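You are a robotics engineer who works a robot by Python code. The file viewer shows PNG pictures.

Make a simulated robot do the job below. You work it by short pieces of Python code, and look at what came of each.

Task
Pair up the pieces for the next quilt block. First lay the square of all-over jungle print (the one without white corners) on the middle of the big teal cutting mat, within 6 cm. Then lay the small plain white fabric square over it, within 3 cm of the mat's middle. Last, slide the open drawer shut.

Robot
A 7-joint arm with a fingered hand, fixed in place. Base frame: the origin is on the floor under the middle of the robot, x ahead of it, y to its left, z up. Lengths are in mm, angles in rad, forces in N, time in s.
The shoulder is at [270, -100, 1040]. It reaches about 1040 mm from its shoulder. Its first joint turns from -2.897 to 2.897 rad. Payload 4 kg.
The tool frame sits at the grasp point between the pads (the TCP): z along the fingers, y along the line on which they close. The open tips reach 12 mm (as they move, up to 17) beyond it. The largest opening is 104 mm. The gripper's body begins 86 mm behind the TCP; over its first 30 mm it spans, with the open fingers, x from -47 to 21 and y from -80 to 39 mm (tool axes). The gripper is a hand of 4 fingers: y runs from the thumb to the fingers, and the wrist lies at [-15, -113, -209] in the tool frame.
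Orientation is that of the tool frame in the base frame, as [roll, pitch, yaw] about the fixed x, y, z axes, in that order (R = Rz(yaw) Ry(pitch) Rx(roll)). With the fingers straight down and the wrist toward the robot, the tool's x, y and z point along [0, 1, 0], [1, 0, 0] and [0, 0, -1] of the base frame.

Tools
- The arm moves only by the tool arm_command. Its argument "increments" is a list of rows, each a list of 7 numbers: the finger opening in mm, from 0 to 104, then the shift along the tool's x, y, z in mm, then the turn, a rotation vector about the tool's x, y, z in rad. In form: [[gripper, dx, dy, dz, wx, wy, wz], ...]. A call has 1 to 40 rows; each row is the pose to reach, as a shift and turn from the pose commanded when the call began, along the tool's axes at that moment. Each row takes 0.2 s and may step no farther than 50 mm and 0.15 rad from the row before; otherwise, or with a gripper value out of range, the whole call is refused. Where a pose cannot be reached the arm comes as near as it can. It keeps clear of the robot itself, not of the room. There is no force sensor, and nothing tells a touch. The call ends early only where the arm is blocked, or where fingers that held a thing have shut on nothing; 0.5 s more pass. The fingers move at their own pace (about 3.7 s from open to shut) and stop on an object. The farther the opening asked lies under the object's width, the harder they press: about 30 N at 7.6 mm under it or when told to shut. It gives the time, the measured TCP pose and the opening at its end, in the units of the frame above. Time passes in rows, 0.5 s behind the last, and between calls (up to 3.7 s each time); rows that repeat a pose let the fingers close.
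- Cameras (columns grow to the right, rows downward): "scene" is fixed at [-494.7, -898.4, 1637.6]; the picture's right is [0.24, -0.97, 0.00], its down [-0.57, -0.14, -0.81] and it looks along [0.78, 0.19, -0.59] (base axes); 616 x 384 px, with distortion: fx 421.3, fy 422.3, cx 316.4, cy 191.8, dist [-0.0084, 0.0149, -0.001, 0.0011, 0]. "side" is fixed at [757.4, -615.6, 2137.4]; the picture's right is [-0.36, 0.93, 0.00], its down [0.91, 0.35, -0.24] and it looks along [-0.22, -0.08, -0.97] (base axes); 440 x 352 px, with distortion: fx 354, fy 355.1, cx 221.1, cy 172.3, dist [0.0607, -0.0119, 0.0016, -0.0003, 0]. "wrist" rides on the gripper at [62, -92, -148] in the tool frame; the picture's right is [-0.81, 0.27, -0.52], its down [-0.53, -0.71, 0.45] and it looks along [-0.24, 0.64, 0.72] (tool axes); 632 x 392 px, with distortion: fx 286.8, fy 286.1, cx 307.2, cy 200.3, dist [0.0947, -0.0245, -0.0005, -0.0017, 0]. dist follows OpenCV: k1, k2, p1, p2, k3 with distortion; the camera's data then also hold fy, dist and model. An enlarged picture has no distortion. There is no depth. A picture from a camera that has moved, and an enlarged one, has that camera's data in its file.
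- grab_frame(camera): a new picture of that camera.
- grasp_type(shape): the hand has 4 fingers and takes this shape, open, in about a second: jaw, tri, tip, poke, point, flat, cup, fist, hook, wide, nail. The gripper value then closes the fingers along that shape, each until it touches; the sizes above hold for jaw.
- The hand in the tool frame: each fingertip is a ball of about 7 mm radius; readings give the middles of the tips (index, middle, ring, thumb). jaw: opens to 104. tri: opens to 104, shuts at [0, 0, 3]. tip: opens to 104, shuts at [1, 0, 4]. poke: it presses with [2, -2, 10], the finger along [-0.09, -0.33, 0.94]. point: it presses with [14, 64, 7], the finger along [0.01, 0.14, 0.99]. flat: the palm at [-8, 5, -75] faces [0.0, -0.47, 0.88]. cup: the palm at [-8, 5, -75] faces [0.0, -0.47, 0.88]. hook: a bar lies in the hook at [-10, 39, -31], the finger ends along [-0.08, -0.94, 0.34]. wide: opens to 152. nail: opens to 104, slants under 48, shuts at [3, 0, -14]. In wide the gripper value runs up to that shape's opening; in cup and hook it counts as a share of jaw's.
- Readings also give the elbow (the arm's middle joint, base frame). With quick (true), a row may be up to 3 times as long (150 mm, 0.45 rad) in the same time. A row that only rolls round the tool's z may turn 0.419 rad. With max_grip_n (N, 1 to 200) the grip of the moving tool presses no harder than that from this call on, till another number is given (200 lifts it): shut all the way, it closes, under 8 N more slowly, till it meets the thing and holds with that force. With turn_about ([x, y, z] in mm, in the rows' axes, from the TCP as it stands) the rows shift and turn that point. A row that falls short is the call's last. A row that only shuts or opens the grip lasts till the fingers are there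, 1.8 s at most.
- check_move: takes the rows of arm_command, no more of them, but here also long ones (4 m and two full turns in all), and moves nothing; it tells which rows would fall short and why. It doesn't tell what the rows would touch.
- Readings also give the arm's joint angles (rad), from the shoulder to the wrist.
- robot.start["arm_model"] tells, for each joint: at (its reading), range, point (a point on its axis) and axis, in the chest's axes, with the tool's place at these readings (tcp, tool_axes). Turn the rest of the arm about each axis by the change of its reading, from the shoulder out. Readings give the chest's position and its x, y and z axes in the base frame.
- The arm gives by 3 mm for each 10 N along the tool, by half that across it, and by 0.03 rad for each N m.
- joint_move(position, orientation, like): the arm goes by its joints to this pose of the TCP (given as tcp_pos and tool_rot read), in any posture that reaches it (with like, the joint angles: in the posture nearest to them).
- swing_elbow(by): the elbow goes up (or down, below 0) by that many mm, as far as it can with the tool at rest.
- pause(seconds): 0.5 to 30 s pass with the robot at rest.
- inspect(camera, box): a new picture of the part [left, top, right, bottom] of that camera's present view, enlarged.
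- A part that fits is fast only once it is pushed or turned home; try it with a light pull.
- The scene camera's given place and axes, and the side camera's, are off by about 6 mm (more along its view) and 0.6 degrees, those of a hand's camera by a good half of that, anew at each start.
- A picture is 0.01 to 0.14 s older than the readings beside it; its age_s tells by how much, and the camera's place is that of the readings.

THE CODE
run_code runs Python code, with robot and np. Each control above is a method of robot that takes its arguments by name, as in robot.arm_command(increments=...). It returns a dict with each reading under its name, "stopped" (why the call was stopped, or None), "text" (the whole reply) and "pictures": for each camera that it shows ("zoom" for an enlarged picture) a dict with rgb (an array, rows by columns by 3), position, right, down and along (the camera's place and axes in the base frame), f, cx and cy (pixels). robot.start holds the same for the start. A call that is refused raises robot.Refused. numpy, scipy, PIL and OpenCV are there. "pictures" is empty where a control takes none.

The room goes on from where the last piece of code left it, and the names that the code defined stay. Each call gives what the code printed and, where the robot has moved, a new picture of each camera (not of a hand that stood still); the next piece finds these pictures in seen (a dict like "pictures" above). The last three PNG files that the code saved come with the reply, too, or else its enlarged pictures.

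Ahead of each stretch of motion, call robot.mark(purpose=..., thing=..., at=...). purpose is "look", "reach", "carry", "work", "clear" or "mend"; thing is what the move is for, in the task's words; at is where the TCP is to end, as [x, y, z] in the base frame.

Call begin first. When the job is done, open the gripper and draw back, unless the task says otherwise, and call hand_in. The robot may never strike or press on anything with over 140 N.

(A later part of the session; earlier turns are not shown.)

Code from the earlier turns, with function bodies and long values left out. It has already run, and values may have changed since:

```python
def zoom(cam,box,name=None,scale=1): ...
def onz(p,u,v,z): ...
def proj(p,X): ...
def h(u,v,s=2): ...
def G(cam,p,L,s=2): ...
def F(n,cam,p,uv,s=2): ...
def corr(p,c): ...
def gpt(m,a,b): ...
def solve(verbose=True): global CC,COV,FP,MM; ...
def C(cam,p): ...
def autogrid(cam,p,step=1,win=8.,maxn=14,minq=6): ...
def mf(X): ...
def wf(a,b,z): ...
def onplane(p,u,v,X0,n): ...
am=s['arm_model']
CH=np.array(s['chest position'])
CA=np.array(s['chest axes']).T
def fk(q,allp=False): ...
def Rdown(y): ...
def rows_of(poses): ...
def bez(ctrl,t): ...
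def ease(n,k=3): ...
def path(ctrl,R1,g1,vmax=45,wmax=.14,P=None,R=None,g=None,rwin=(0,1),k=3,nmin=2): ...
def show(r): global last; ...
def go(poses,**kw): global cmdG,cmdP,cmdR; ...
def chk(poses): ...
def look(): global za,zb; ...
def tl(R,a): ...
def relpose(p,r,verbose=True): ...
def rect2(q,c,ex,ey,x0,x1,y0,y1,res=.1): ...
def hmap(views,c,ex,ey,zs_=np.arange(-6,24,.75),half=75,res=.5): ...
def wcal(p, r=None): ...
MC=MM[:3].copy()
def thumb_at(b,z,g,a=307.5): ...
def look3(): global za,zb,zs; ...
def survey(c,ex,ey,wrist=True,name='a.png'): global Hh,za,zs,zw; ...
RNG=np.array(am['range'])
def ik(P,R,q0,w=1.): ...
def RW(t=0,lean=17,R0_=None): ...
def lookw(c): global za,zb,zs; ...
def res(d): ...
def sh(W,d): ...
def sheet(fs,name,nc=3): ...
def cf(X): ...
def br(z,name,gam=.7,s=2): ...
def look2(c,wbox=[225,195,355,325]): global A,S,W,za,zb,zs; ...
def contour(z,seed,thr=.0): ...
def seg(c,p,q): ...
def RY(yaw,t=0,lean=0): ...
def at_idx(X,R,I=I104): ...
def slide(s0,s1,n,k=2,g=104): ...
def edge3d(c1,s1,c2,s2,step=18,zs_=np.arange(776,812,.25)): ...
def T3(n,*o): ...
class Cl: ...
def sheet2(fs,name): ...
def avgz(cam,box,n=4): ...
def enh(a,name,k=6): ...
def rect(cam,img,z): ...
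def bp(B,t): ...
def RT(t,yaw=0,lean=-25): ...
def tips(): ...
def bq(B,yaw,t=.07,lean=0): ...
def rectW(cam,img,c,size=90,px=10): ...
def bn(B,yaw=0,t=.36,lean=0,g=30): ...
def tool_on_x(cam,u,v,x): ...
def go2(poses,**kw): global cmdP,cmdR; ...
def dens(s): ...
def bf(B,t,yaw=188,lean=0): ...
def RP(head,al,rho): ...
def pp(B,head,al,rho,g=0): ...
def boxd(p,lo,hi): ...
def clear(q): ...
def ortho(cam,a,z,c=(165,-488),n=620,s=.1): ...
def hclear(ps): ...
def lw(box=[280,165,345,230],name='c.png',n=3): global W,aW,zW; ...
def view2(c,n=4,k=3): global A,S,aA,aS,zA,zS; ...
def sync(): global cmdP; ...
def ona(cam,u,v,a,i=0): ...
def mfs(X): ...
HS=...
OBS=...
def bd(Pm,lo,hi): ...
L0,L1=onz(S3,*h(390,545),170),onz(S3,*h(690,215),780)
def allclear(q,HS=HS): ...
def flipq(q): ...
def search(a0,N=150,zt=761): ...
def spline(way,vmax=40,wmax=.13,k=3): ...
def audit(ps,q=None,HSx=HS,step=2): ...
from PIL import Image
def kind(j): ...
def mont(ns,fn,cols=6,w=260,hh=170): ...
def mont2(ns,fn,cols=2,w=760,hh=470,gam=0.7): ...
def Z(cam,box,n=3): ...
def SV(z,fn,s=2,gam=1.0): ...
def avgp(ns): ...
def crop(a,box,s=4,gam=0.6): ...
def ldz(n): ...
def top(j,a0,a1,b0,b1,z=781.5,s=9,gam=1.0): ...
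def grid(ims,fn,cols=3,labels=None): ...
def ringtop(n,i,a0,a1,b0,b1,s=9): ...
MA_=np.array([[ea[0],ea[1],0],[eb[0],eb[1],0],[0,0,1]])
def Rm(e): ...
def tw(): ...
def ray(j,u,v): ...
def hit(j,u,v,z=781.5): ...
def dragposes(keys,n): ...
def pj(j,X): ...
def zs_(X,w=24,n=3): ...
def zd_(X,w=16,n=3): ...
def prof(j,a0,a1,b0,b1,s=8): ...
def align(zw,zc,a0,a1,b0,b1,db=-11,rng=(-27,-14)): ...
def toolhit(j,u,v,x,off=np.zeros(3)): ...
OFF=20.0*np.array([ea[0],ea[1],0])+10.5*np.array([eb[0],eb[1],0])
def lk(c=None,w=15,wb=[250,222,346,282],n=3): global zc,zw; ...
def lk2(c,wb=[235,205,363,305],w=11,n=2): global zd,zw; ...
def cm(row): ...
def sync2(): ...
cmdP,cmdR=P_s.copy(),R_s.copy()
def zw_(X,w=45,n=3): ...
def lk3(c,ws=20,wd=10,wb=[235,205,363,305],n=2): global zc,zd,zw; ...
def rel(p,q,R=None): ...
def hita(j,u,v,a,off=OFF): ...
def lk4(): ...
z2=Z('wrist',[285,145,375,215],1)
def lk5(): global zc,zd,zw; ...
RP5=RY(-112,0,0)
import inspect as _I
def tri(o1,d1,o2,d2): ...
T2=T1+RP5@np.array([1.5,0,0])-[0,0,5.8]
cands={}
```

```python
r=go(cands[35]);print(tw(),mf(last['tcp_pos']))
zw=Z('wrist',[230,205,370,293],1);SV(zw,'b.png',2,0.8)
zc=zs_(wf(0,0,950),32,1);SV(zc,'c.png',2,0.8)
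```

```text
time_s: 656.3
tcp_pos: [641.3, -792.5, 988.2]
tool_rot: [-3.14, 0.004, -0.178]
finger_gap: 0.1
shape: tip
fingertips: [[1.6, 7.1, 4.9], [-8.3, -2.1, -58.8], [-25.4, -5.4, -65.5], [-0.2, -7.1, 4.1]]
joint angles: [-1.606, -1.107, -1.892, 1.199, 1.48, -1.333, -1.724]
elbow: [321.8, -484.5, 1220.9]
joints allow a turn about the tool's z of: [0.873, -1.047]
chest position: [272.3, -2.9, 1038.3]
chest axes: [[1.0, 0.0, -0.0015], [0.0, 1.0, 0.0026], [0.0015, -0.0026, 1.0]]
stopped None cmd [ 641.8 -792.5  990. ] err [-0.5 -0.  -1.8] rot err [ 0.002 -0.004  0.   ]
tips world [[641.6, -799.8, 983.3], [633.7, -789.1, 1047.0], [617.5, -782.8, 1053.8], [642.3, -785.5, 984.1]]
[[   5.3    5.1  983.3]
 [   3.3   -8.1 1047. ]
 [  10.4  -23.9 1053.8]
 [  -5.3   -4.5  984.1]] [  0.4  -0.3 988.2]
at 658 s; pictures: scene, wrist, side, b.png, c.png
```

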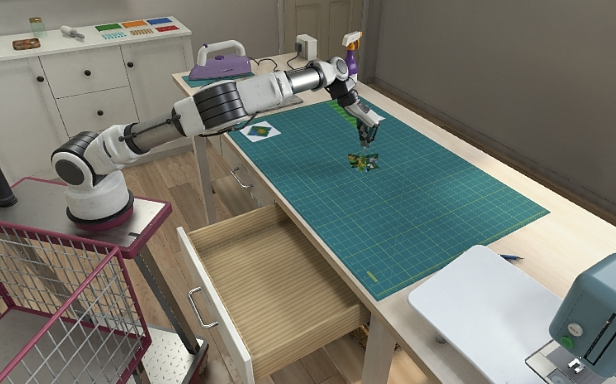

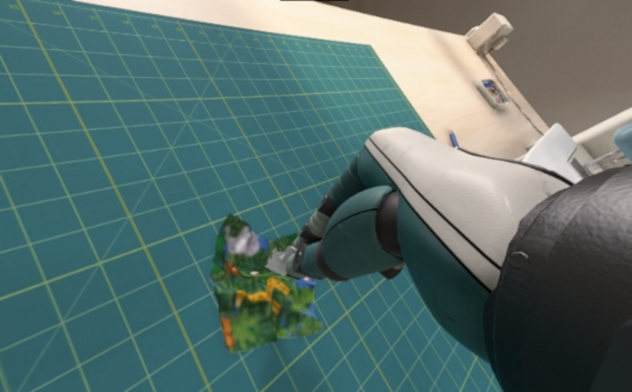

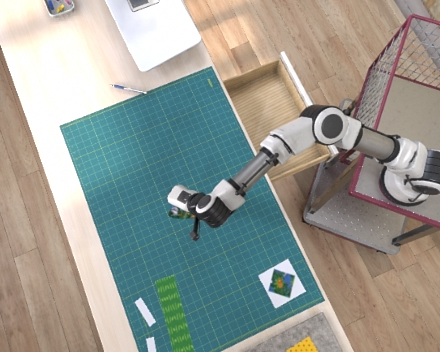

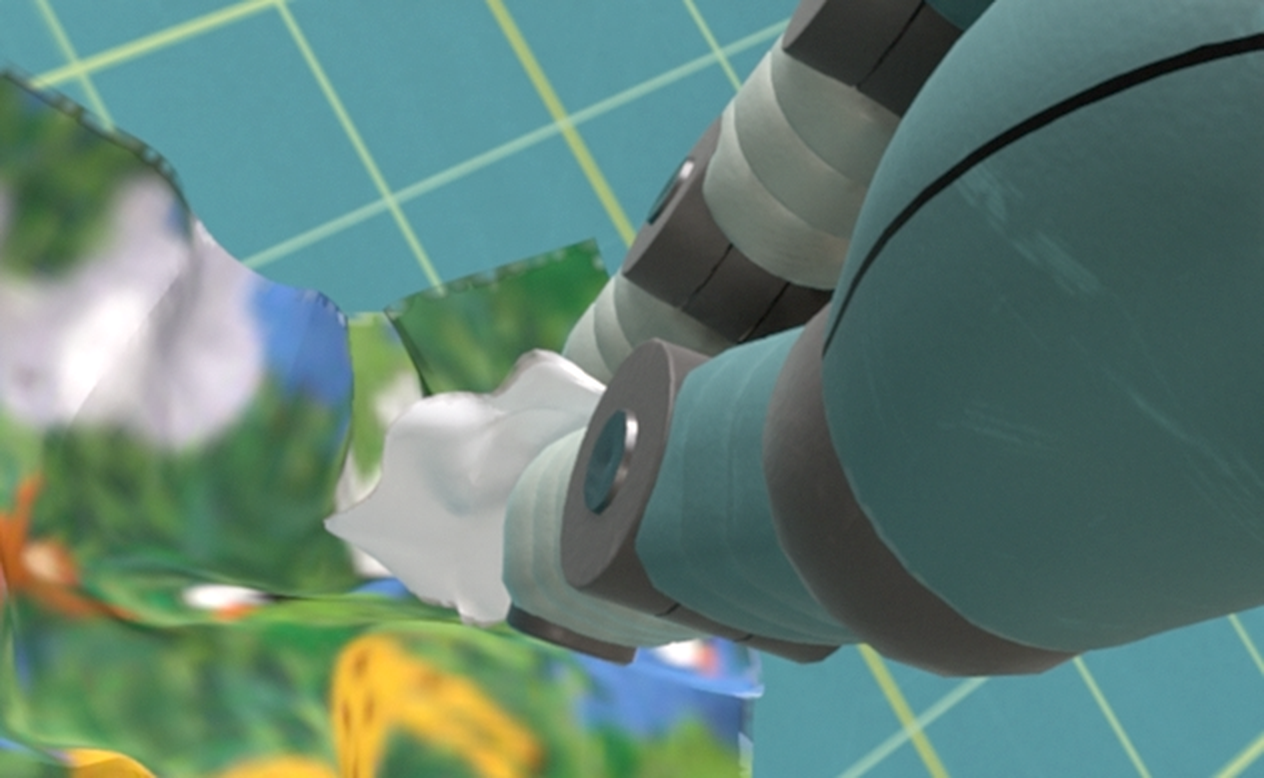

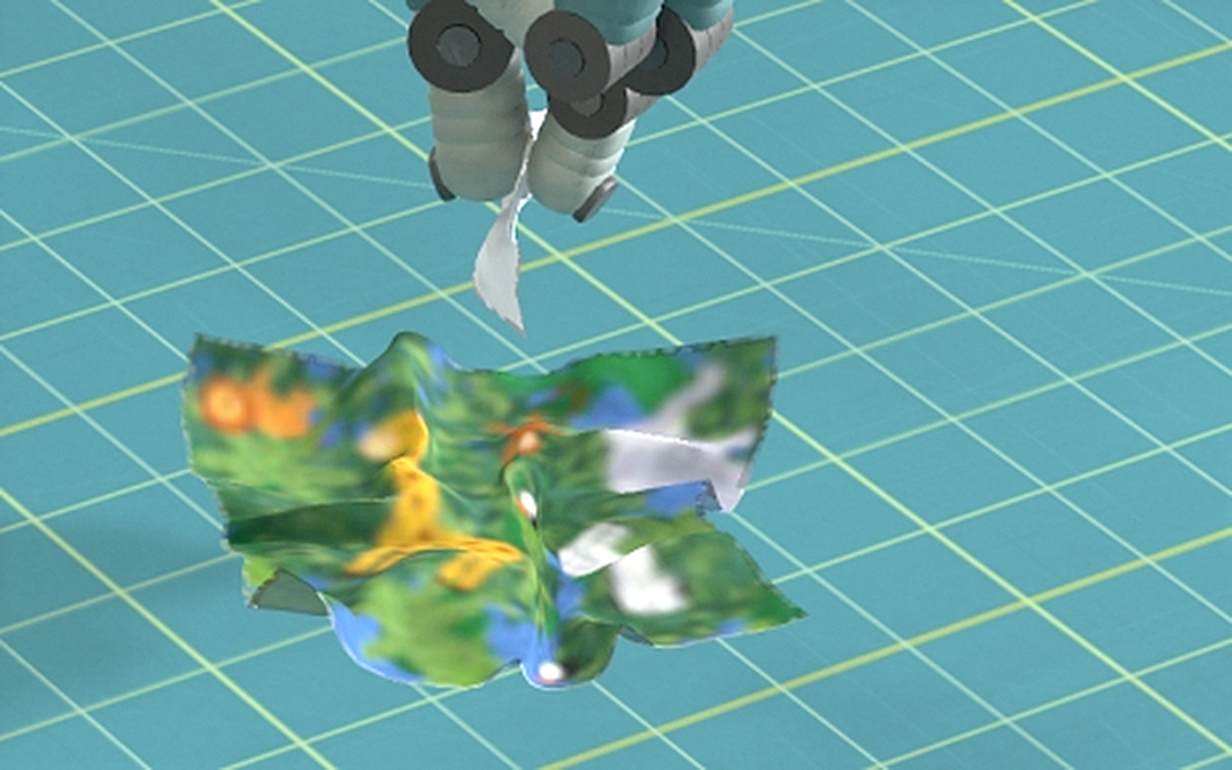

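```python
R35=cmdR
def tp(x,y,z): return wf(0,0,z)+R35@np.array([x,y,0])
robot.mark(purpose='carry',thing='small plain white fabric square',at=list(tp(-6,-3,945)))
ps=[(tp(x,y,z),R35,0) for x,y,z in [(-1,-3,985),(-3,-9,975),(-5,-14,964),(-6,-15,955),(-6,-12,950),(-6,-7,947),(-6,-3,945)]]
r=go(ps);print(tw(),mf(last['tcp_pos']))
zw=Z('wrist',[230,205,370,293],1);SV(zw,'b.png',2,0.8)
zc=zs_(wf(0,0,940),28,1);SV(zc,'c.png',2,0.8)
```

```text
time_s: 661.4
tcp_pos: [635.3, -787.2, 943.3]
tool_rot: [-3.14, 0.002, -0.178]
finger_gap: 0.1
shape: tip
fingertips: [[1.6, 7.1, 4.9], [-8.3, -2.1, -58.8], [-25.4, -5.4, -65.5], [-0.2, -7.1, 4.1]]
joint angles: [-1.58, -1.143, -1.915, 1.276, 1.429, -1.295, -1.648]
elbow: [308.9, -491.2, 1203.8]
joints allow a turn about the tool's z of: [1.047, -1.047]
chest position: [272.3, -2.9, 1038.3]
chest axes: [[1.0, 0.0, -0.0015], [0.0, 1.0, 0.0026], [0.0015, -0.0026, 1.0]]
stopped None cmd [ 636.4 -788.4  945. ] err [-1.1  1.2 -1.7] rot err [ 0.002 -0.002  0.   ]
tips world [[635.6, -794.5, 938.4], [627.6, -783.8, 1002.1], [611.4, -777.5, 1008.9], [636.4, -780.2, 939.2]]
[[   5.8   -2.9  938.4]
 [   3.9  -16.1 1002.1]
 [  11.   -32.  1008.9]
 [  -4.8  -12.5  939.2]] [  0.9  -8.3 943.3]
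at 663 s; pictures: scene, wrist, side, b.png, c.png
```

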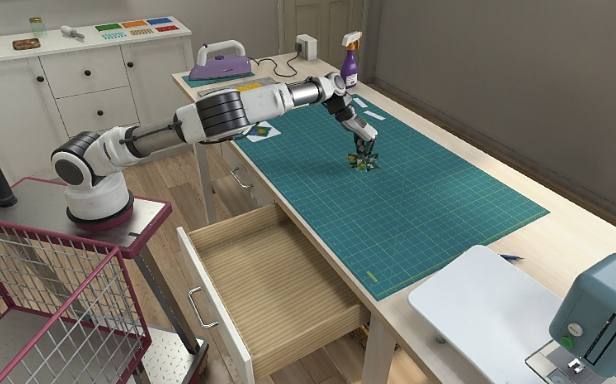

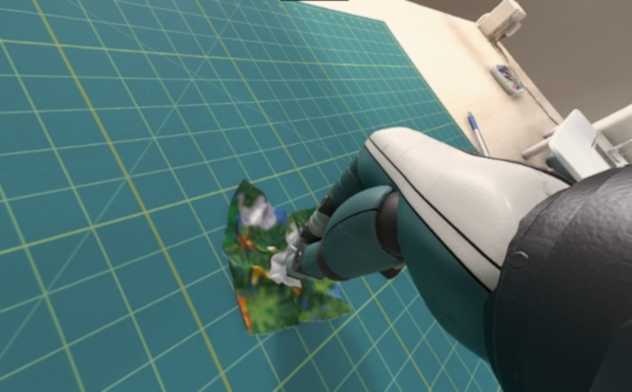

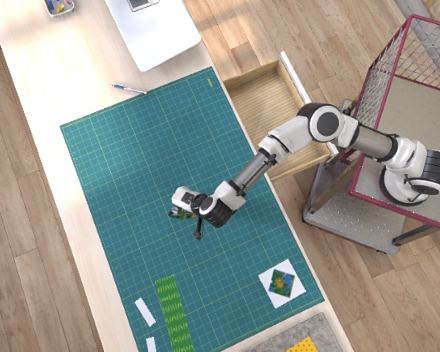

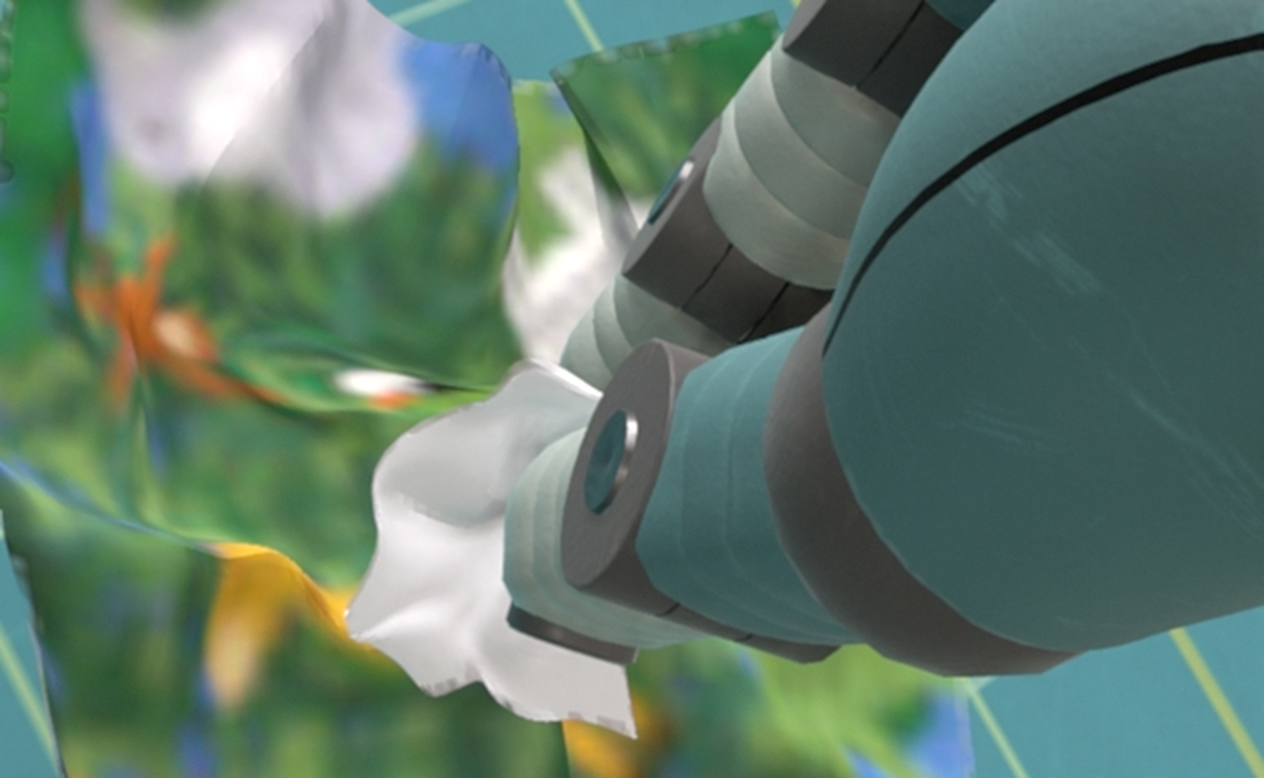

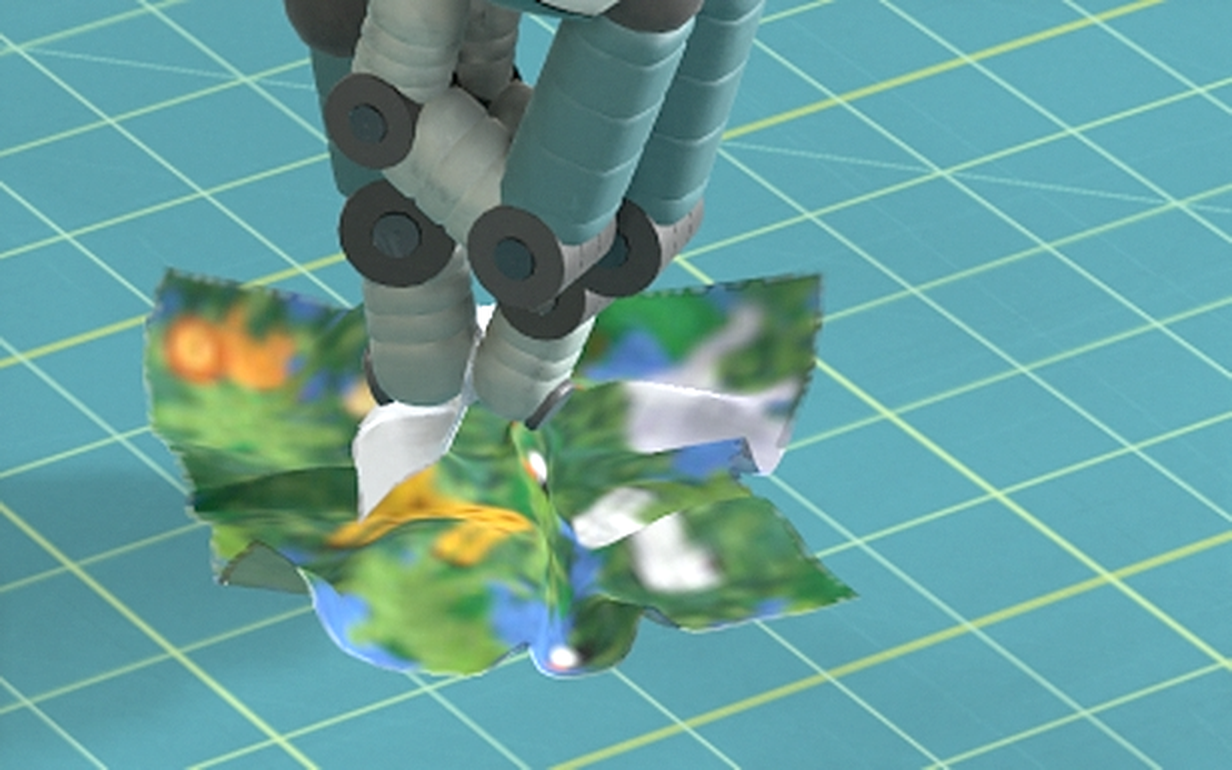

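```python
r=go([(tp(-6,1,944.5),R35,0),(tp(-6,5,944),R35,0)])
z1=zs_(wf(0,0,940),28,1);SV(z1,'a.png',2,0.8)
robot.mark(purpose='clear',thing='small plain white fabric square',at=list(tp(-8,8,985)))
r=go([(tp(-6,5,944),R35,14),(tp(-6,6,949),R35,18),(tp(-6,8,962),R35,22),(tp(-7,8,976),R35,24),(tp(-8,8,985),R35,24)]);print(tw(),mf(last['tcp_pos']))
zw=Z('wrist',[200,205,360,360],1);SV(zw,'b.png',2,0.8)
zc=zs_(wf(0,0,940),28,1);SV(zc,'c.png',2,0.8)
```

```text
time_s: 668.3
tcp_pos: [636.3, -795.0, 944.9]
tool_rot: [-3.138, 0.004, -0.178]
finger_gap: 0.1
shape: tip
fingertips: [[1.6, 7.1, 4.9], [-8.3, -2.1, -58.8], [-25.4, -5.4, -65.5], [-0.2, -7.1, 4.1]]
joint angles: [-1.587, -1.154, -1.915, 1.246, 1.431, -1.292, -1.672]
elbow: [315.2, -491.2, 1199.7]
joints allow a turn about the tool's z of: [1.047, -1.047]
chest position: [272.3, -3.0, 1038.3]
chest axes: [[1.0, 0.0, -0.0015], [0.0, 1.0, 0.0027], [0.0015, -0.0027, 1.0]]
stopped None cmd [ 635.  -796.3  944. ] err [1.3 1.3 0.9] rot err [ 0.004 -0.004  0.   ]
tips world [[636.6, -802.3, 940.0], [628.7, -791.7, 1003.7], [612.5, -785.5, 1010.5], [637.3, -788.0, 940.8]]
time_s: 671.2
tcp_pos: [632.9, -799.5, 985.7]
tool_rot: [-3.14, 0.002, -0.178]
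finger_gap: 26.0
shape: tip
fingertips: [[0.7, 18.7, 4.0], [-7.4, -3.8, -47.2], [-24.9, -7.2, -54.5], [0.7, -19.9, 3.9]]
joint angles: [-1.585, -1.117, -1.881, 1.201, 1.466, -1.328, -1.735]
elbow: [314.0, -484.7, 1214.6]
joints allow a turn about the tool's z of: [0.873, -1.047]
chest position: [272.3, -2.9, 1038.3]
chest axes: [[1.0, 0.0, -0.0015], [0.0, 1.0, 0.0026], [0.0015, -0.0026, 1.0]]
stopped None cmd [ 632.5 -798.9  985. ] err [ 0.4 -0.6  0.7] rot err [ 0.002 -0.002  0.   ]
tips world [[630.3, -818.0, 981.7], [626.4, -794.5, 1032.9], [609.8, -788.1, 1040.3], [637.1, -780.0, 981.8]]
[[  26.2   10.   981.7]
 [  12.4   -9.4 1032.9]
 [  19.6  -25.6 1040.3]
 [  -5.5  -12.1  981.8]] [ 11.2  -1.2 985.7]
at 671 s; pictures: scene, wrist, side, a.png, b.png, c.png
```

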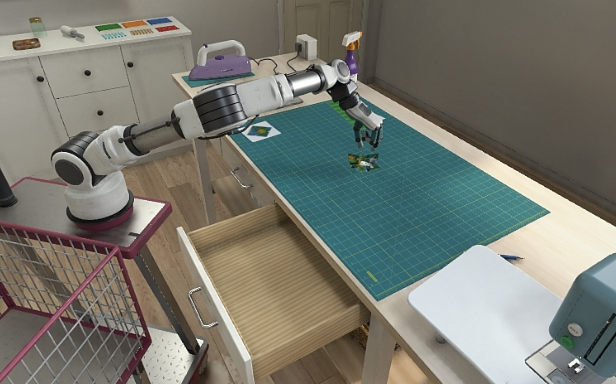

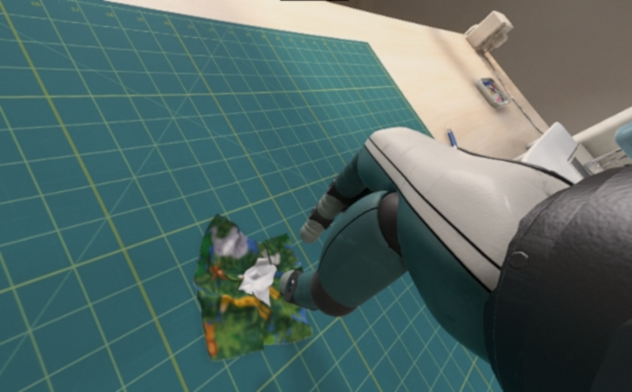

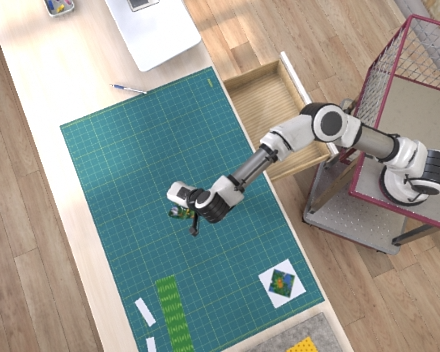

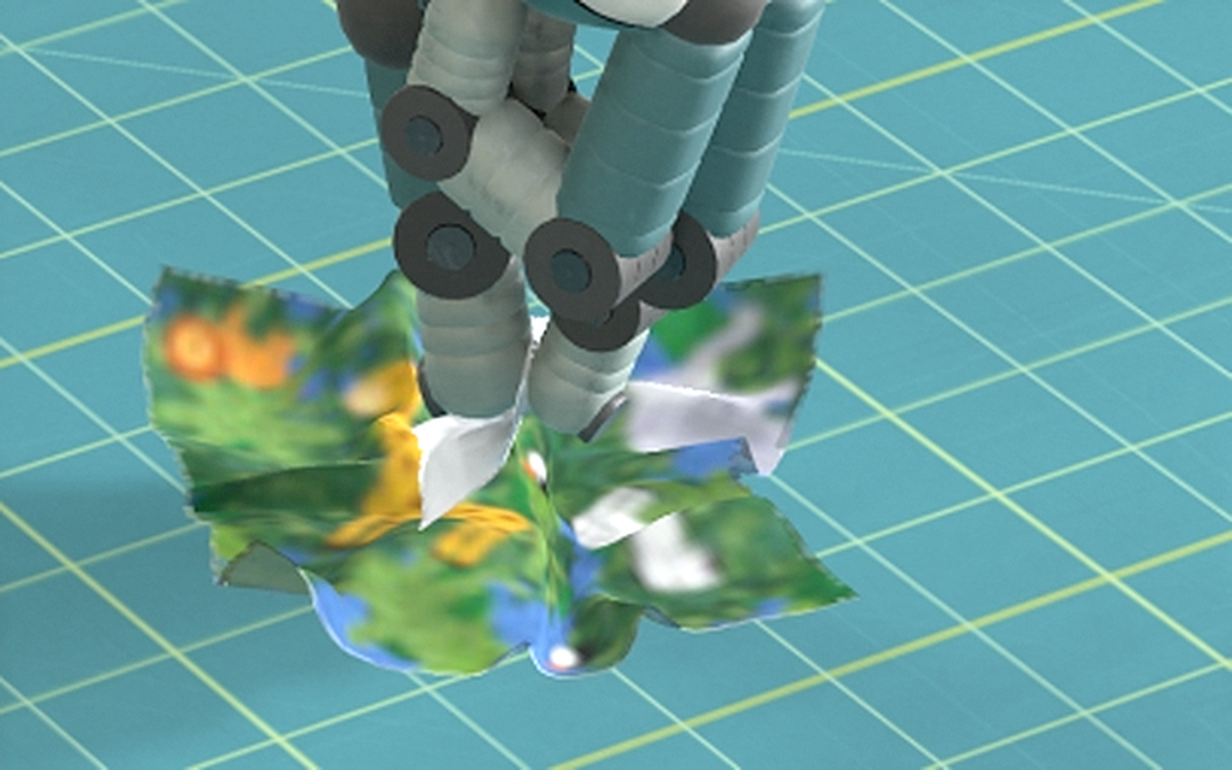

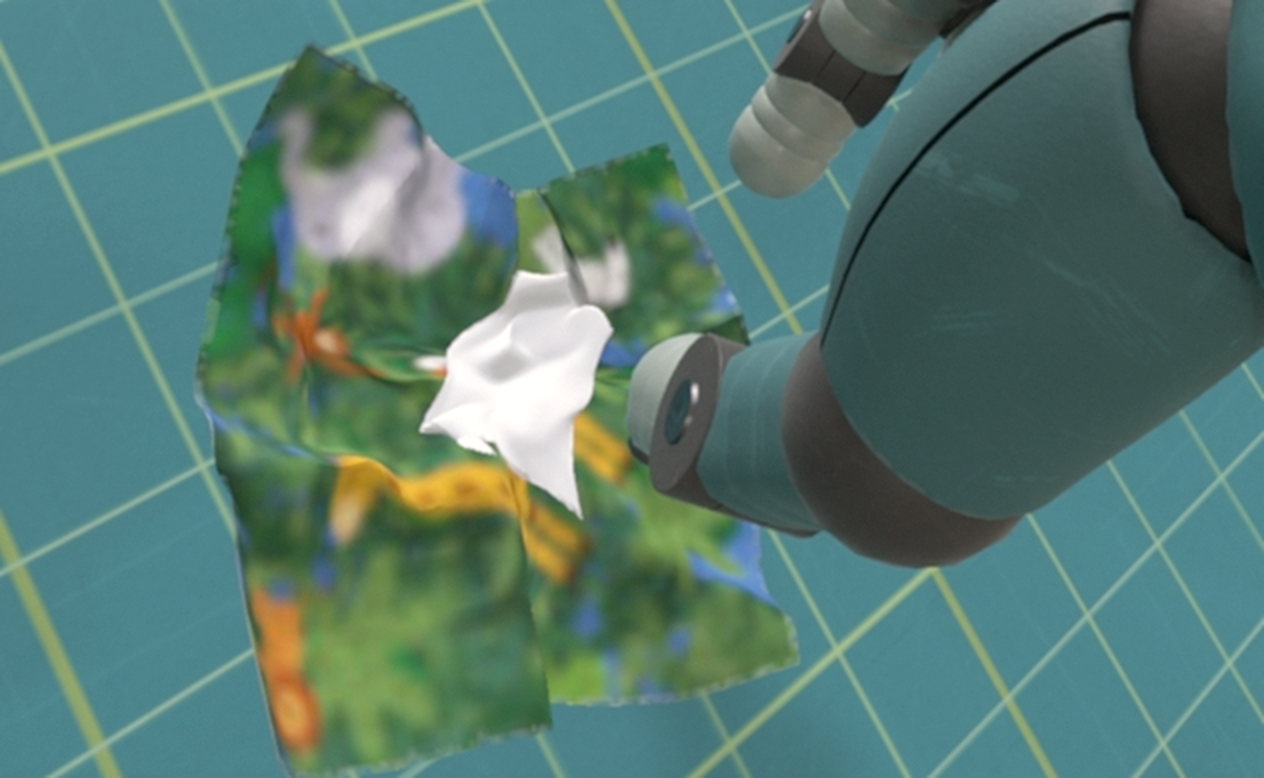

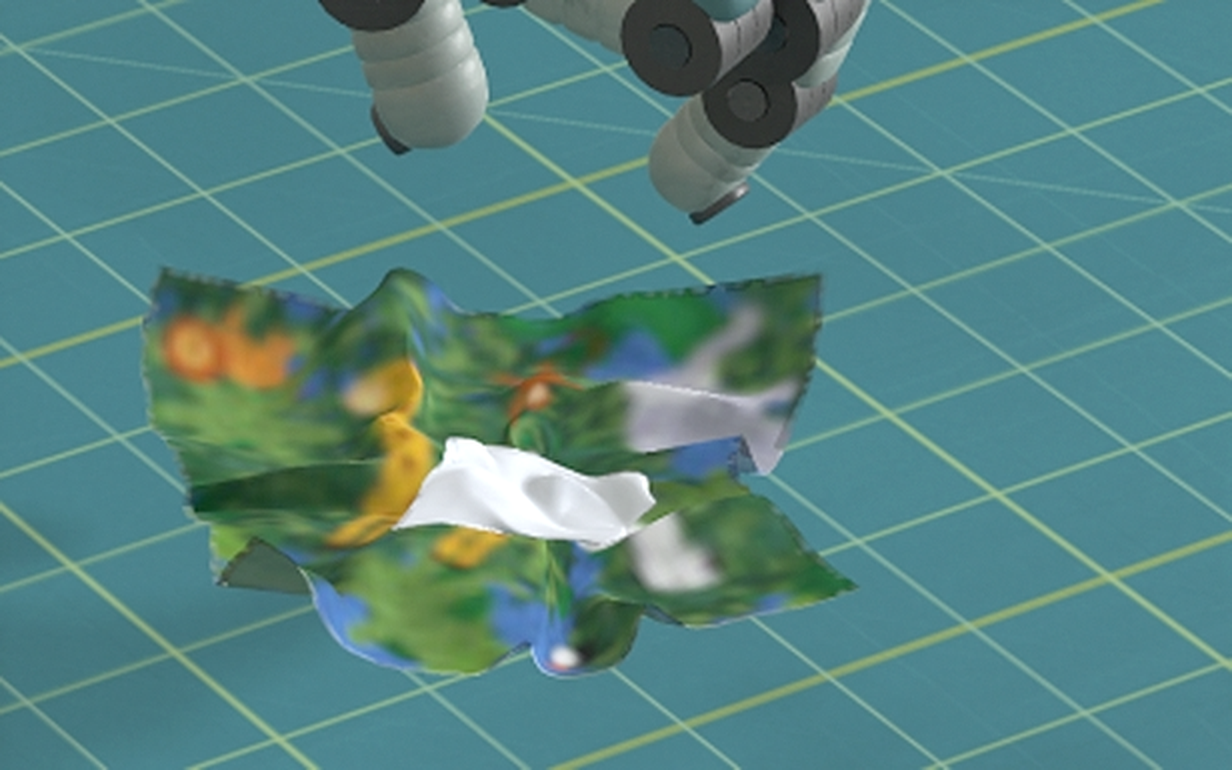

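```python
for nm,s,w in [('corner',(395,527),(581,517)),('c2',(452,438),(420,432)),('c3',(597,548),(606,322)),('mid',(525,495),(520,385))]:
    o1,d1=ray(zc,s[0]/2,s[1]/2);o2,d2=ray(zw,w[0]/2,w[1]/2)
    A_=np.c_[d1,-d2];s_=np.linalg.lstsq(A_,o2-o1,rcond=None)[0];print(nm,mf(o1+s_[0]*d1),mf(o2+s_[1]*d2),hit(zw,w[0]/2,w[1]/2,926))
z1=Z('scene',[150,150,410,384],3);SV(z1,'a.png',2,0.9)
z2=Z('side',[200,30,370,190],3);SV(z2,'b.png',2.5,0.9)
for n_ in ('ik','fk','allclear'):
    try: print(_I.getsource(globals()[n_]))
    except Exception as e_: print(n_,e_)
```

```text
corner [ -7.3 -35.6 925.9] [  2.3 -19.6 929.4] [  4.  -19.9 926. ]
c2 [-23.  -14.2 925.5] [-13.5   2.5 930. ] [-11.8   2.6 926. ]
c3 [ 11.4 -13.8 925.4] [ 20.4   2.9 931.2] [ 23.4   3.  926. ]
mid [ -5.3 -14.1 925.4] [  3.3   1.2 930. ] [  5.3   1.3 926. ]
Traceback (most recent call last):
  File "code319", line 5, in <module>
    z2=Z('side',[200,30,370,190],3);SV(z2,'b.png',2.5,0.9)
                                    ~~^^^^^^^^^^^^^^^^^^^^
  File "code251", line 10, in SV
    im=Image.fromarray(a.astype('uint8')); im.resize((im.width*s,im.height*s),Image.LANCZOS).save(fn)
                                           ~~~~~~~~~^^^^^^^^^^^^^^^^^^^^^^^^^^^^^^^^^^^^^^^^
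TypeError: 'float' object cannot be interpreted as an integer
at 671 s; pictures: a.png
```

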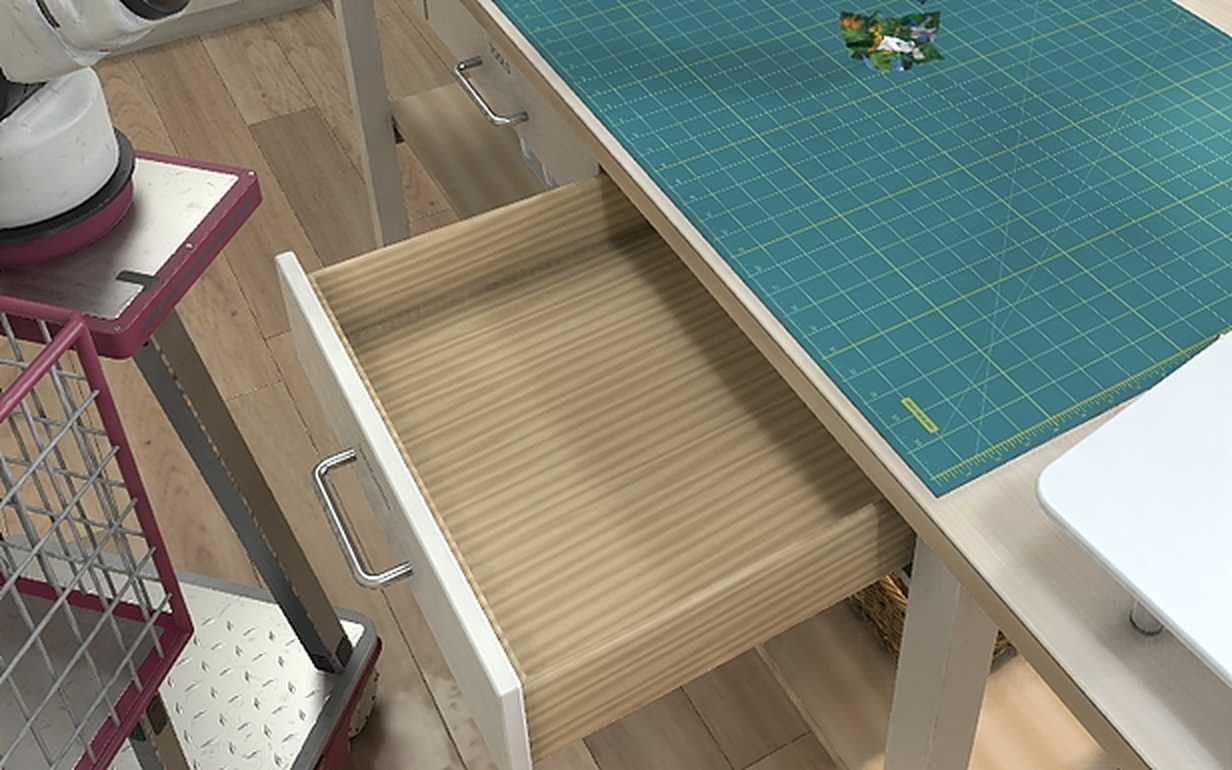

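```python
z2=Z('side',[200,30,370,190],3);SV(z2,'b.png',3,0.9)
print(robot.start['arm_model'])
```

```text
{'at': [-0.03438, -0.79674, -0.90007, 2.36981, -0.17436, 0.85678, -0.75398], 'range': [[-2.86234, 2.86234], [-1.46608, 2.05949], [-2.56563, 2.56563], [0.03491, 2.56563], [-2.86234, 2.86234], [-2.00713, 2.00713], [-3.00197, 3.00197]], 'point': [[-0.9, -98.9, -142.9], [-1.0, -98.7, 1.1], [-92.0, -101.7, 89.9], [-285.9, -139.5, 315.1], [-192.3, -224.5, 324.6], [21.0, -357.0, 276.1], [63.2, -357.1, 220.2]], 'axis': [[0.001, -0.0013, -1.0], [-0.0344, 0.9994, -0.0013], [-0.7153, -0.0237, 0.6984], [0.5254, 0.6407, 0.5598], [0.834, -0.5182, -0.1896], [0.5467, 0.7293, 0.4115], [0.6028, -0.0017, -0.7979]], 'slides': [False, False, False, False, False, False, False], 'tcp': [134.7, -342.4, 67.0], 'tool_axes': [[0.0007, 1.0, -0.0016], [1.0, -0.0007, 0.0012], [0.0012, -0.0016, -1.0]]}
at 671 s; pictures: b.png
```

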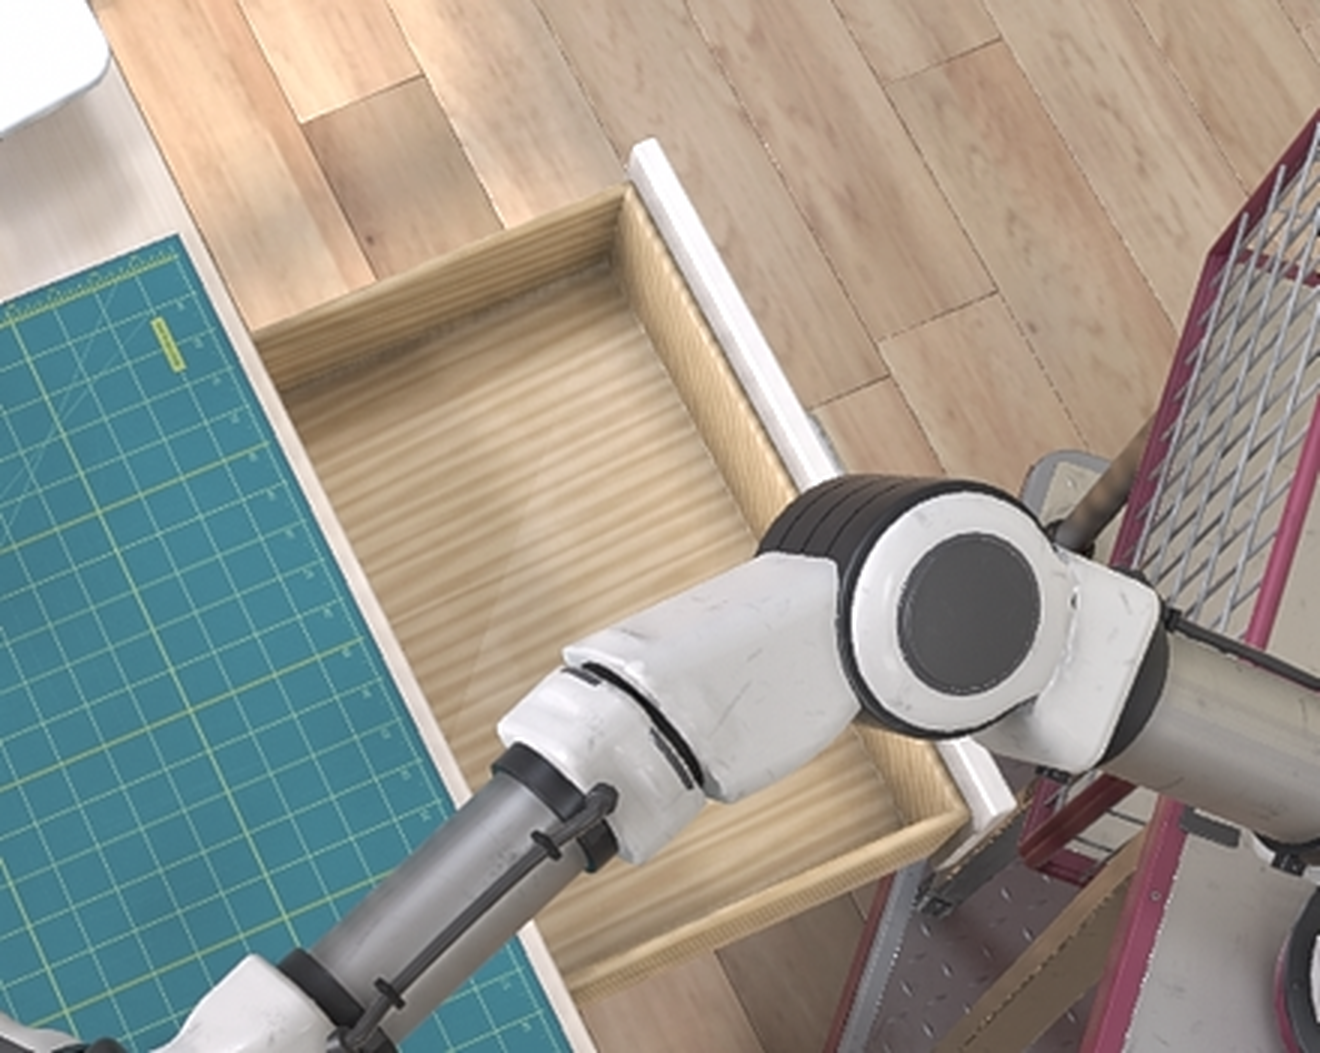

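```python
print(CH,CA,type(am),L0,L1,OBS,HS)
am=robot.start['arm_model'];CH=np.array(last['chest position']);CA=np.array(last['chest axes']).T
print(fk(np.array(last['joint angles']))[0],last['tcp_pos'])
zh1=Z('scene',[178,280,238,335],3);SV(zh1,'a.png',2,0.9)
zh2=Z('scene',[222,158,282,213],3);SV(zh2,'b.png',2,0.8)
```

```text
[ 270.1   -1.8 1039.2] [[ 1.     0.     0.001]
 [-0.     1.    -0.001]
 [-0.001  0.001  1.   ]] <class 'dict'> [ 338.561 -234.967  170.   ] [ 218.576 -246.26   780.   ] {'table': ([-900, -313, 884], [900, 400, 916]), 'nb': ([-700, -299, 750], [-35, 0, 884]), 'nbh': ([-360, -340, 780], [-200, -298, 815]), 'panel': ([-37, -598, 755], [422, -576, 878]), 'lwall': ([-30, -577, 772], [-18.5, -200, 858]), 'floor': ([-30, -577, 772], [414, -200, 781.5]), 'fwall': ([-30, -577, 772], [413, -562, 858]), 'rwall': ([402, -577, 772], [414, -200, 858]), 'tleg': ([430, -312, 0], [510, -235, 884])} [[   0.   58.    2.    9.]
 [   4.   50.  -20.    9.]
 [   7.   42.  -42.   10.]
 [  10.   30.  -70.   13.]
 [ -13.   32.  -72.   15.]
 [ -35.   29.  -72.   15.]
 [ -12.   34.  -35.    9.]
 [ -31.   32.  -37.    9.]
 [ -10.    7.  -30.    9.]
 [ -27.    6.  -34.    9.]
 [  -9.   -4.  -46.    9.]
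 [ -25.   -6.  -53.    9.]
 [   0.  -59.    2.   10.]
 [   4.  -55.  -22.   11.]
 [   8.  -47.  -52.   13.]
 [   8.  -38.  -80.   16.]
 [ -33.   -5.  -95.   19.]
 [   5.   -5.  -95.   19.]
 [ -33.  -35. -110.   19.]
 [   5.  -35. -110.   19.]
 [  62.  -92. -148.   22.]
 [  35.  -85. -155.   12.]]
[ 632.229 -798.008  987.62 ] [632.9, -799.5, 985.7]
at 671 s; pictures: a.png, b.png
```

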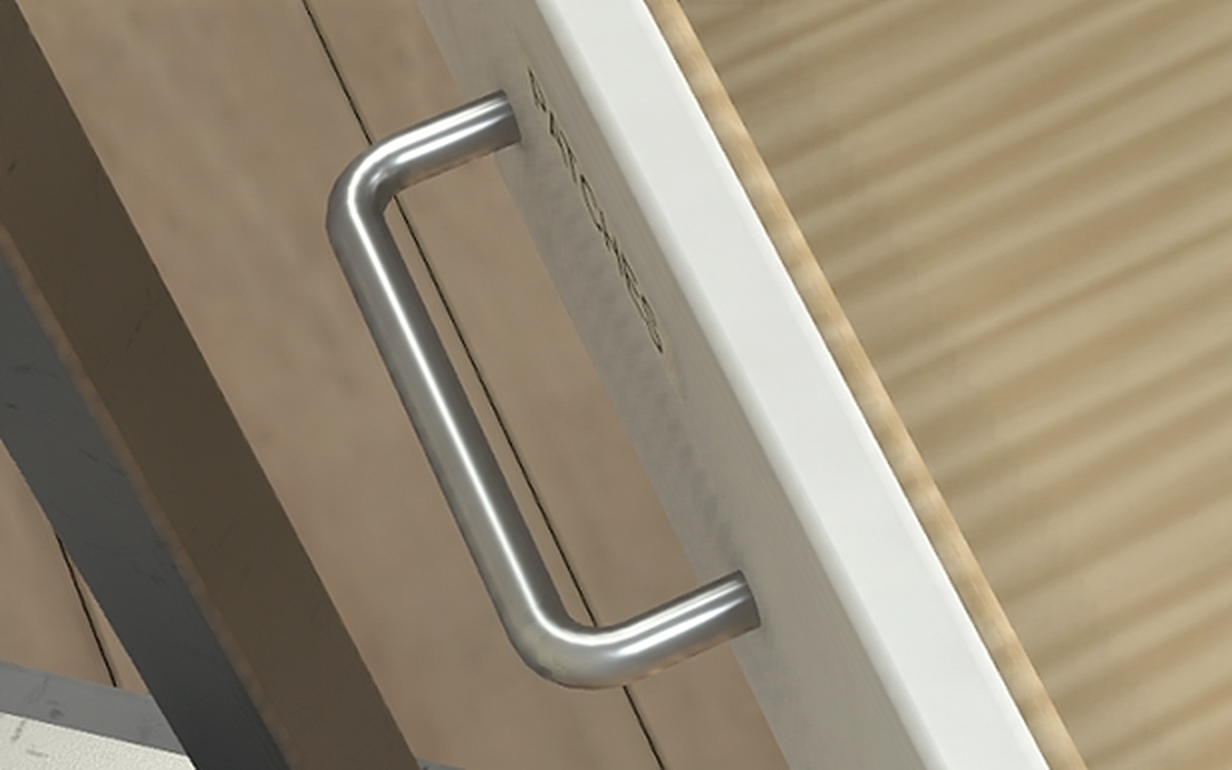

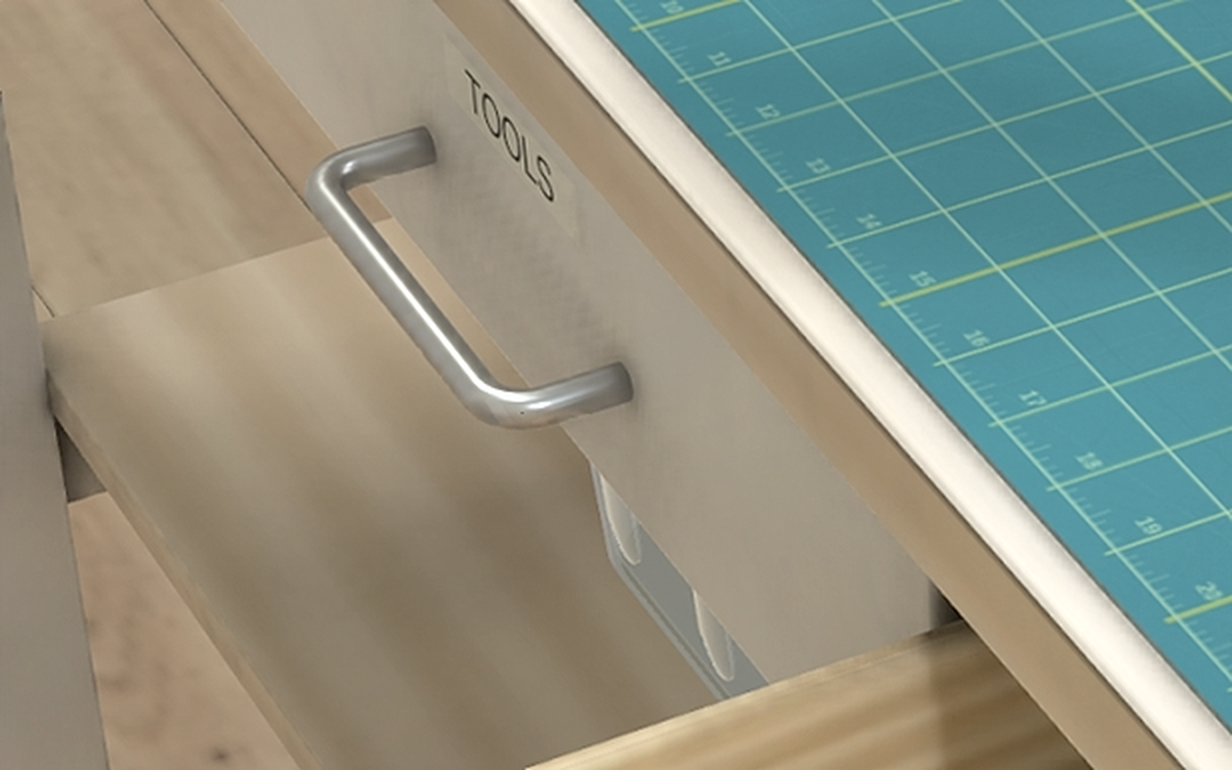

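```python
def hz(j,u,v,z):
    o,d=ray(j,u/2,v/2);o=o+OFF;return mf(o+d*(z-o[2])/d[2])
print('panel top outer',hz(zh1,545,5,878),hz(zh1,930,765,878),'inner',hz(zh1,645,5,878),hz(zh1,1047,765,878))
for z in (810,817,823,830):
    print(z,'roots',hz(zh1,510,117,z),hz(zh1,750,598,z),'bar',hz(zh1,366,250,z),hz(zh1,532,600,z))
    print('   nb',hz(zh2,428,146,z),hz(zh2,623,382,z),'bar',hz(zh2,340,215,z),hz(zh2,470,375,z))
print('table edge',hz(zh2,510,0,913.7),hz(zh2,1215,765,913.7),hz(zh2,435,0,884),hz(zh2,1090,765,884))
print(RNG)
q0_=np.array(last['joint angles']);print(ik(cmdP,cmdR,q0_))
```

```text
panel top outer [ 175.5 -594.2  878. ] [ 350.4 -594.1  878. ] inner [ 184.3 -579.6  878. ] [ 359.4 -579.1  878. ]
810 roots [ 133.3 -597.6  810. ] [ 255.  -596.9  810. ] bar [ 149.7 -629.4  810. ] [ 236.6 -628.4  810. ]
   nb [-336.9 -297.9  810. ] [-214.5 -298.2  810. ] bar [-318.6 -329.4  810. ] [-236.4 -328.8  810. ]
817 roots [ 139.7 -598.6  817. ] [ 260.5 -598.   817. ] bar [ 156.  -630.2  817. ] [ 242.2 -629.1  817. ]
   nb [-326.5 -301.5  817. ] [-205.1 -301.7  817. ] bar [-308.2 -332.6  817. ] [-226.8 -332.1  817. ]
823 roots [ 145.3 -599.5  823. ] [ 265.2 -598.8  823. ] bar [ 161.5 -630.8  823. ] [ 247.  -629.7  823. ]
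   nb [-317.5 -304.5  823. ] [-197.  -304.7  823. ] bar [-299.4 -335.4  823. ] [-218.5 -334.9  823. ]
830 roots [ 151.8 -600.5  830. ] [ 270.6 -599.8  830. ] bar [ 167.8 -631.5  830. ] [ 252.6 -630.5  830. ]
   nb [-307. -308.  830.] [-187.6 -308.2  830. ] bar [-289.1 -338.7  830. ] [-208.9 -338.1  830. ]
table edge [-230.3 -309.6  913.7] [ 103.3 -304.8  913.7] [-286.1 -308.6  884. ] [  57.6 -309.6  884. ]
[[-2.862  2.862]
 [-1.466  2.059]
 [-2.566  2.566]
 [ 0.035  2.566]
 [-2.862  2.862]
 [-2.007  2.007]
 [-3.002  3.002]]
(array([-1.585, -1.121, -1.883,  1.201,  1.463, -1.324, -1.733]), np.float64(3.0323604004834237e-05))
at 671 s; pictures: none, as the robot has not moved
```

```python
from PIL import ImageDraw
RD=RY(90,0,0)
print(MA_@RD, MA_@RY(90,.1,0))
RD=RY(90,.07,0)
HJ=np.vstack([HS,[[-11,59,4,9],[-28,60,0,9],[-12,50,-20,9],[-30,50,-22,9],[-12,42,-42,10],[-32,42,-44,10],[-33,20,-110,19],[5,20,-110,19]]])
OBS['handle']=([127,-635,804],[261,-597,816])
way=[(cmdP,cmdR,104),(wf(70,-230,1000),RY(52,.02),104),(wf(150,-520,985),RY(75,.05),104),(wf(192,-680,935),RY(88,.07),104),(wf(200,-722,860),RD,104),(wf(200,-718,800),RD,104)]
psA=spline(way,44,.13);print(len(psA),chk(psA)['text'][:200])
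qA=audit(psA,None,HJ,2)
_o=dict(OBS)
for k_ in ('panel','lwall','floor','fwall','rwall','handle'): OBS.pop(k_)
audit([(wf(200,b_,800),RD,104) for b_ in np.linspace(-718,-395,8)],qA,HJ,1)
OBS.update(_o)
for cam,fn in (('scene','a.png'),('side','b.png')):
    p=robot.grab_frame(camera=cam)['pictures'][cam];im=Image.fromarray(np.array(p['rgb']).astype('uint8'));im=im.resize((im.width*2,im.height*2),Image.LANCZOS);d=ImageDraw.Draw(im)
    o_=OFF if cam=='scene' else 0*OFF
    for A_,B_ in [((-250,-265,900),(400,-265,900)),((135,-265,900),(135,100,900)),((400,-265,900),(400,100,900))]:
        d.line([tuple(2*np.array(pj(p,np.array(A_)-o_))),tuple(2*np.array(pj(p,np.array(B_)-o_)))],fill=(0,255,0),width=1)
    im.save(fn)
```

```text
[[-1.  0.  0.]
 [-0.  1.  0.]
 [ 0.  0. -1.]] [[-1.    -0.     0.   ]
 [-0.     0.995 -0.1  ]
 [ 0.    -0.1   -0.995]]
22 would fall short: row 15, 16, 17, 18, 19, 20, 21, 22 (row 15: joint 2, 7 at its end (1 is at the shoulder); short by 19.0 mm and 0.035 rad; another posture of the arm reaches the last pose)
fingertips at the last pose, as now bent (base frame): [[7.0, -438.0, 794.0], [-12.0, -430.0, 847.0], [-26.0, -440.0, 855.0], [-20.0, -410.0, 798.0]]
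22 would fall short: row 15, 16, 17, 18, 19, 20, 21, 22 (row 15: joint 2, 7 at its end (1 is at the shoulder); short by 19.0 mm and 0.035 rad; another posture of the arm reaches the last pose)
fingertips
0 [ 14.2 -14.2 986.4] [-1.55 -1.11 -1.87  1.26  1.47 -1.31 -1.73] 0.0 {}
2 [ 29.6 -75.1 992.6] [-1.35 -1.04 -1.8   1.51  1.48 -1.25 -1.72] 0.0 {}
4 [  51.6 -160.3  998.4] [-1.09 -0.99 -1.7   1.77  1.5  -1.16 -1.78] 0.0 {}
6 [  74.1 -245.4 1000. ] [-0.82 -0.98 -1.57  1.98  1.52 -1.07 -1.9 ] 0.0 {}
8 [  97.6 -330.8  998. ] [-0.54 -1.02 -1.45  2.13  1.57 -1.   -2.11] 0.0 {}
10 [ 121.4 -416.1  993.5] [-0.29 -1.12 -1.36  2.23  1.66 -0.97 -2.4 ] 0.0 {}
12 [ 144.7 -500.4  986.8] [-0.08 -1.25 -1.29  2.26  1.78 -1.02 -2.76] 0.0 {}
14 [ 168.4 -587.8  973.2] [ 0.06 -1.47 -1.19  2.27  1.81 -1.21 -3.  ] 18.2 {}
16 [ 189.4 -668.4  942.7] [ 0.18 -1.47 -1.24  2.36  1.74 -1.21 -3.  ] 87.1 {'panel': 44}
18 [ 199.6 -719.8  875. ] [-0.08 -0.56 -2.47  2.17  0.42  0.62 -2.02] 0.0 {}
20 [ 200.  -720.   813.1] [-0.11 -0.7  -2.51  2.18  0.39  0.49 -2.07] 0.0 {'handle': 16}
21 [ 200. -718.  800.] [-0.12 -0.74 -2.52  2.18  0.39  0.46 -2.08] 0.0 {'handle': 16}
0 [ 200. -718.  800.] [-0.12 -0.74 -2.52  2.18  0.39  0.46 -2.08] 0.0 {}
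1 [ 200.  -671.9  800. ] [-0.21 -0.74 -2.5   2.19  0.43  0.39 -2.03] 0.0 {}
2 [ 200.  -625.7  800. ] [-0.3  -0.75 -2.48  2.19  0.46  0.34 -1.97] 0.0 {}
3 [ 200.  -579.6  800. ] [-0.4  -0.75 -2.47  2.17  0.49  0.29 -1.92] 0.0 {}
4 [ 200.  -533.4  800. ] [-0.51 -0.76 -2.48  2.14  0.52  0.25 -1.86] 0.0 {}
5 [ 200.  -487.3  800. ] [-0.63 -0.77 -2.5   2.1   0.54  0.23 -1.79] 0.0 {}
6 [ 200.  -441.1  800. ] [-0.75 -0.78 -2.53  2.04  0.56  0.22 -1.73] 0.0 {}
7 [ 200. -395.  800.] [-0.87 -0.8  -2.57  1.97  0.54  0.22 -1.63] 0.0 {'table': 32}
at 671 s; pictures: scene, wrist, side, a.png, b.png
```

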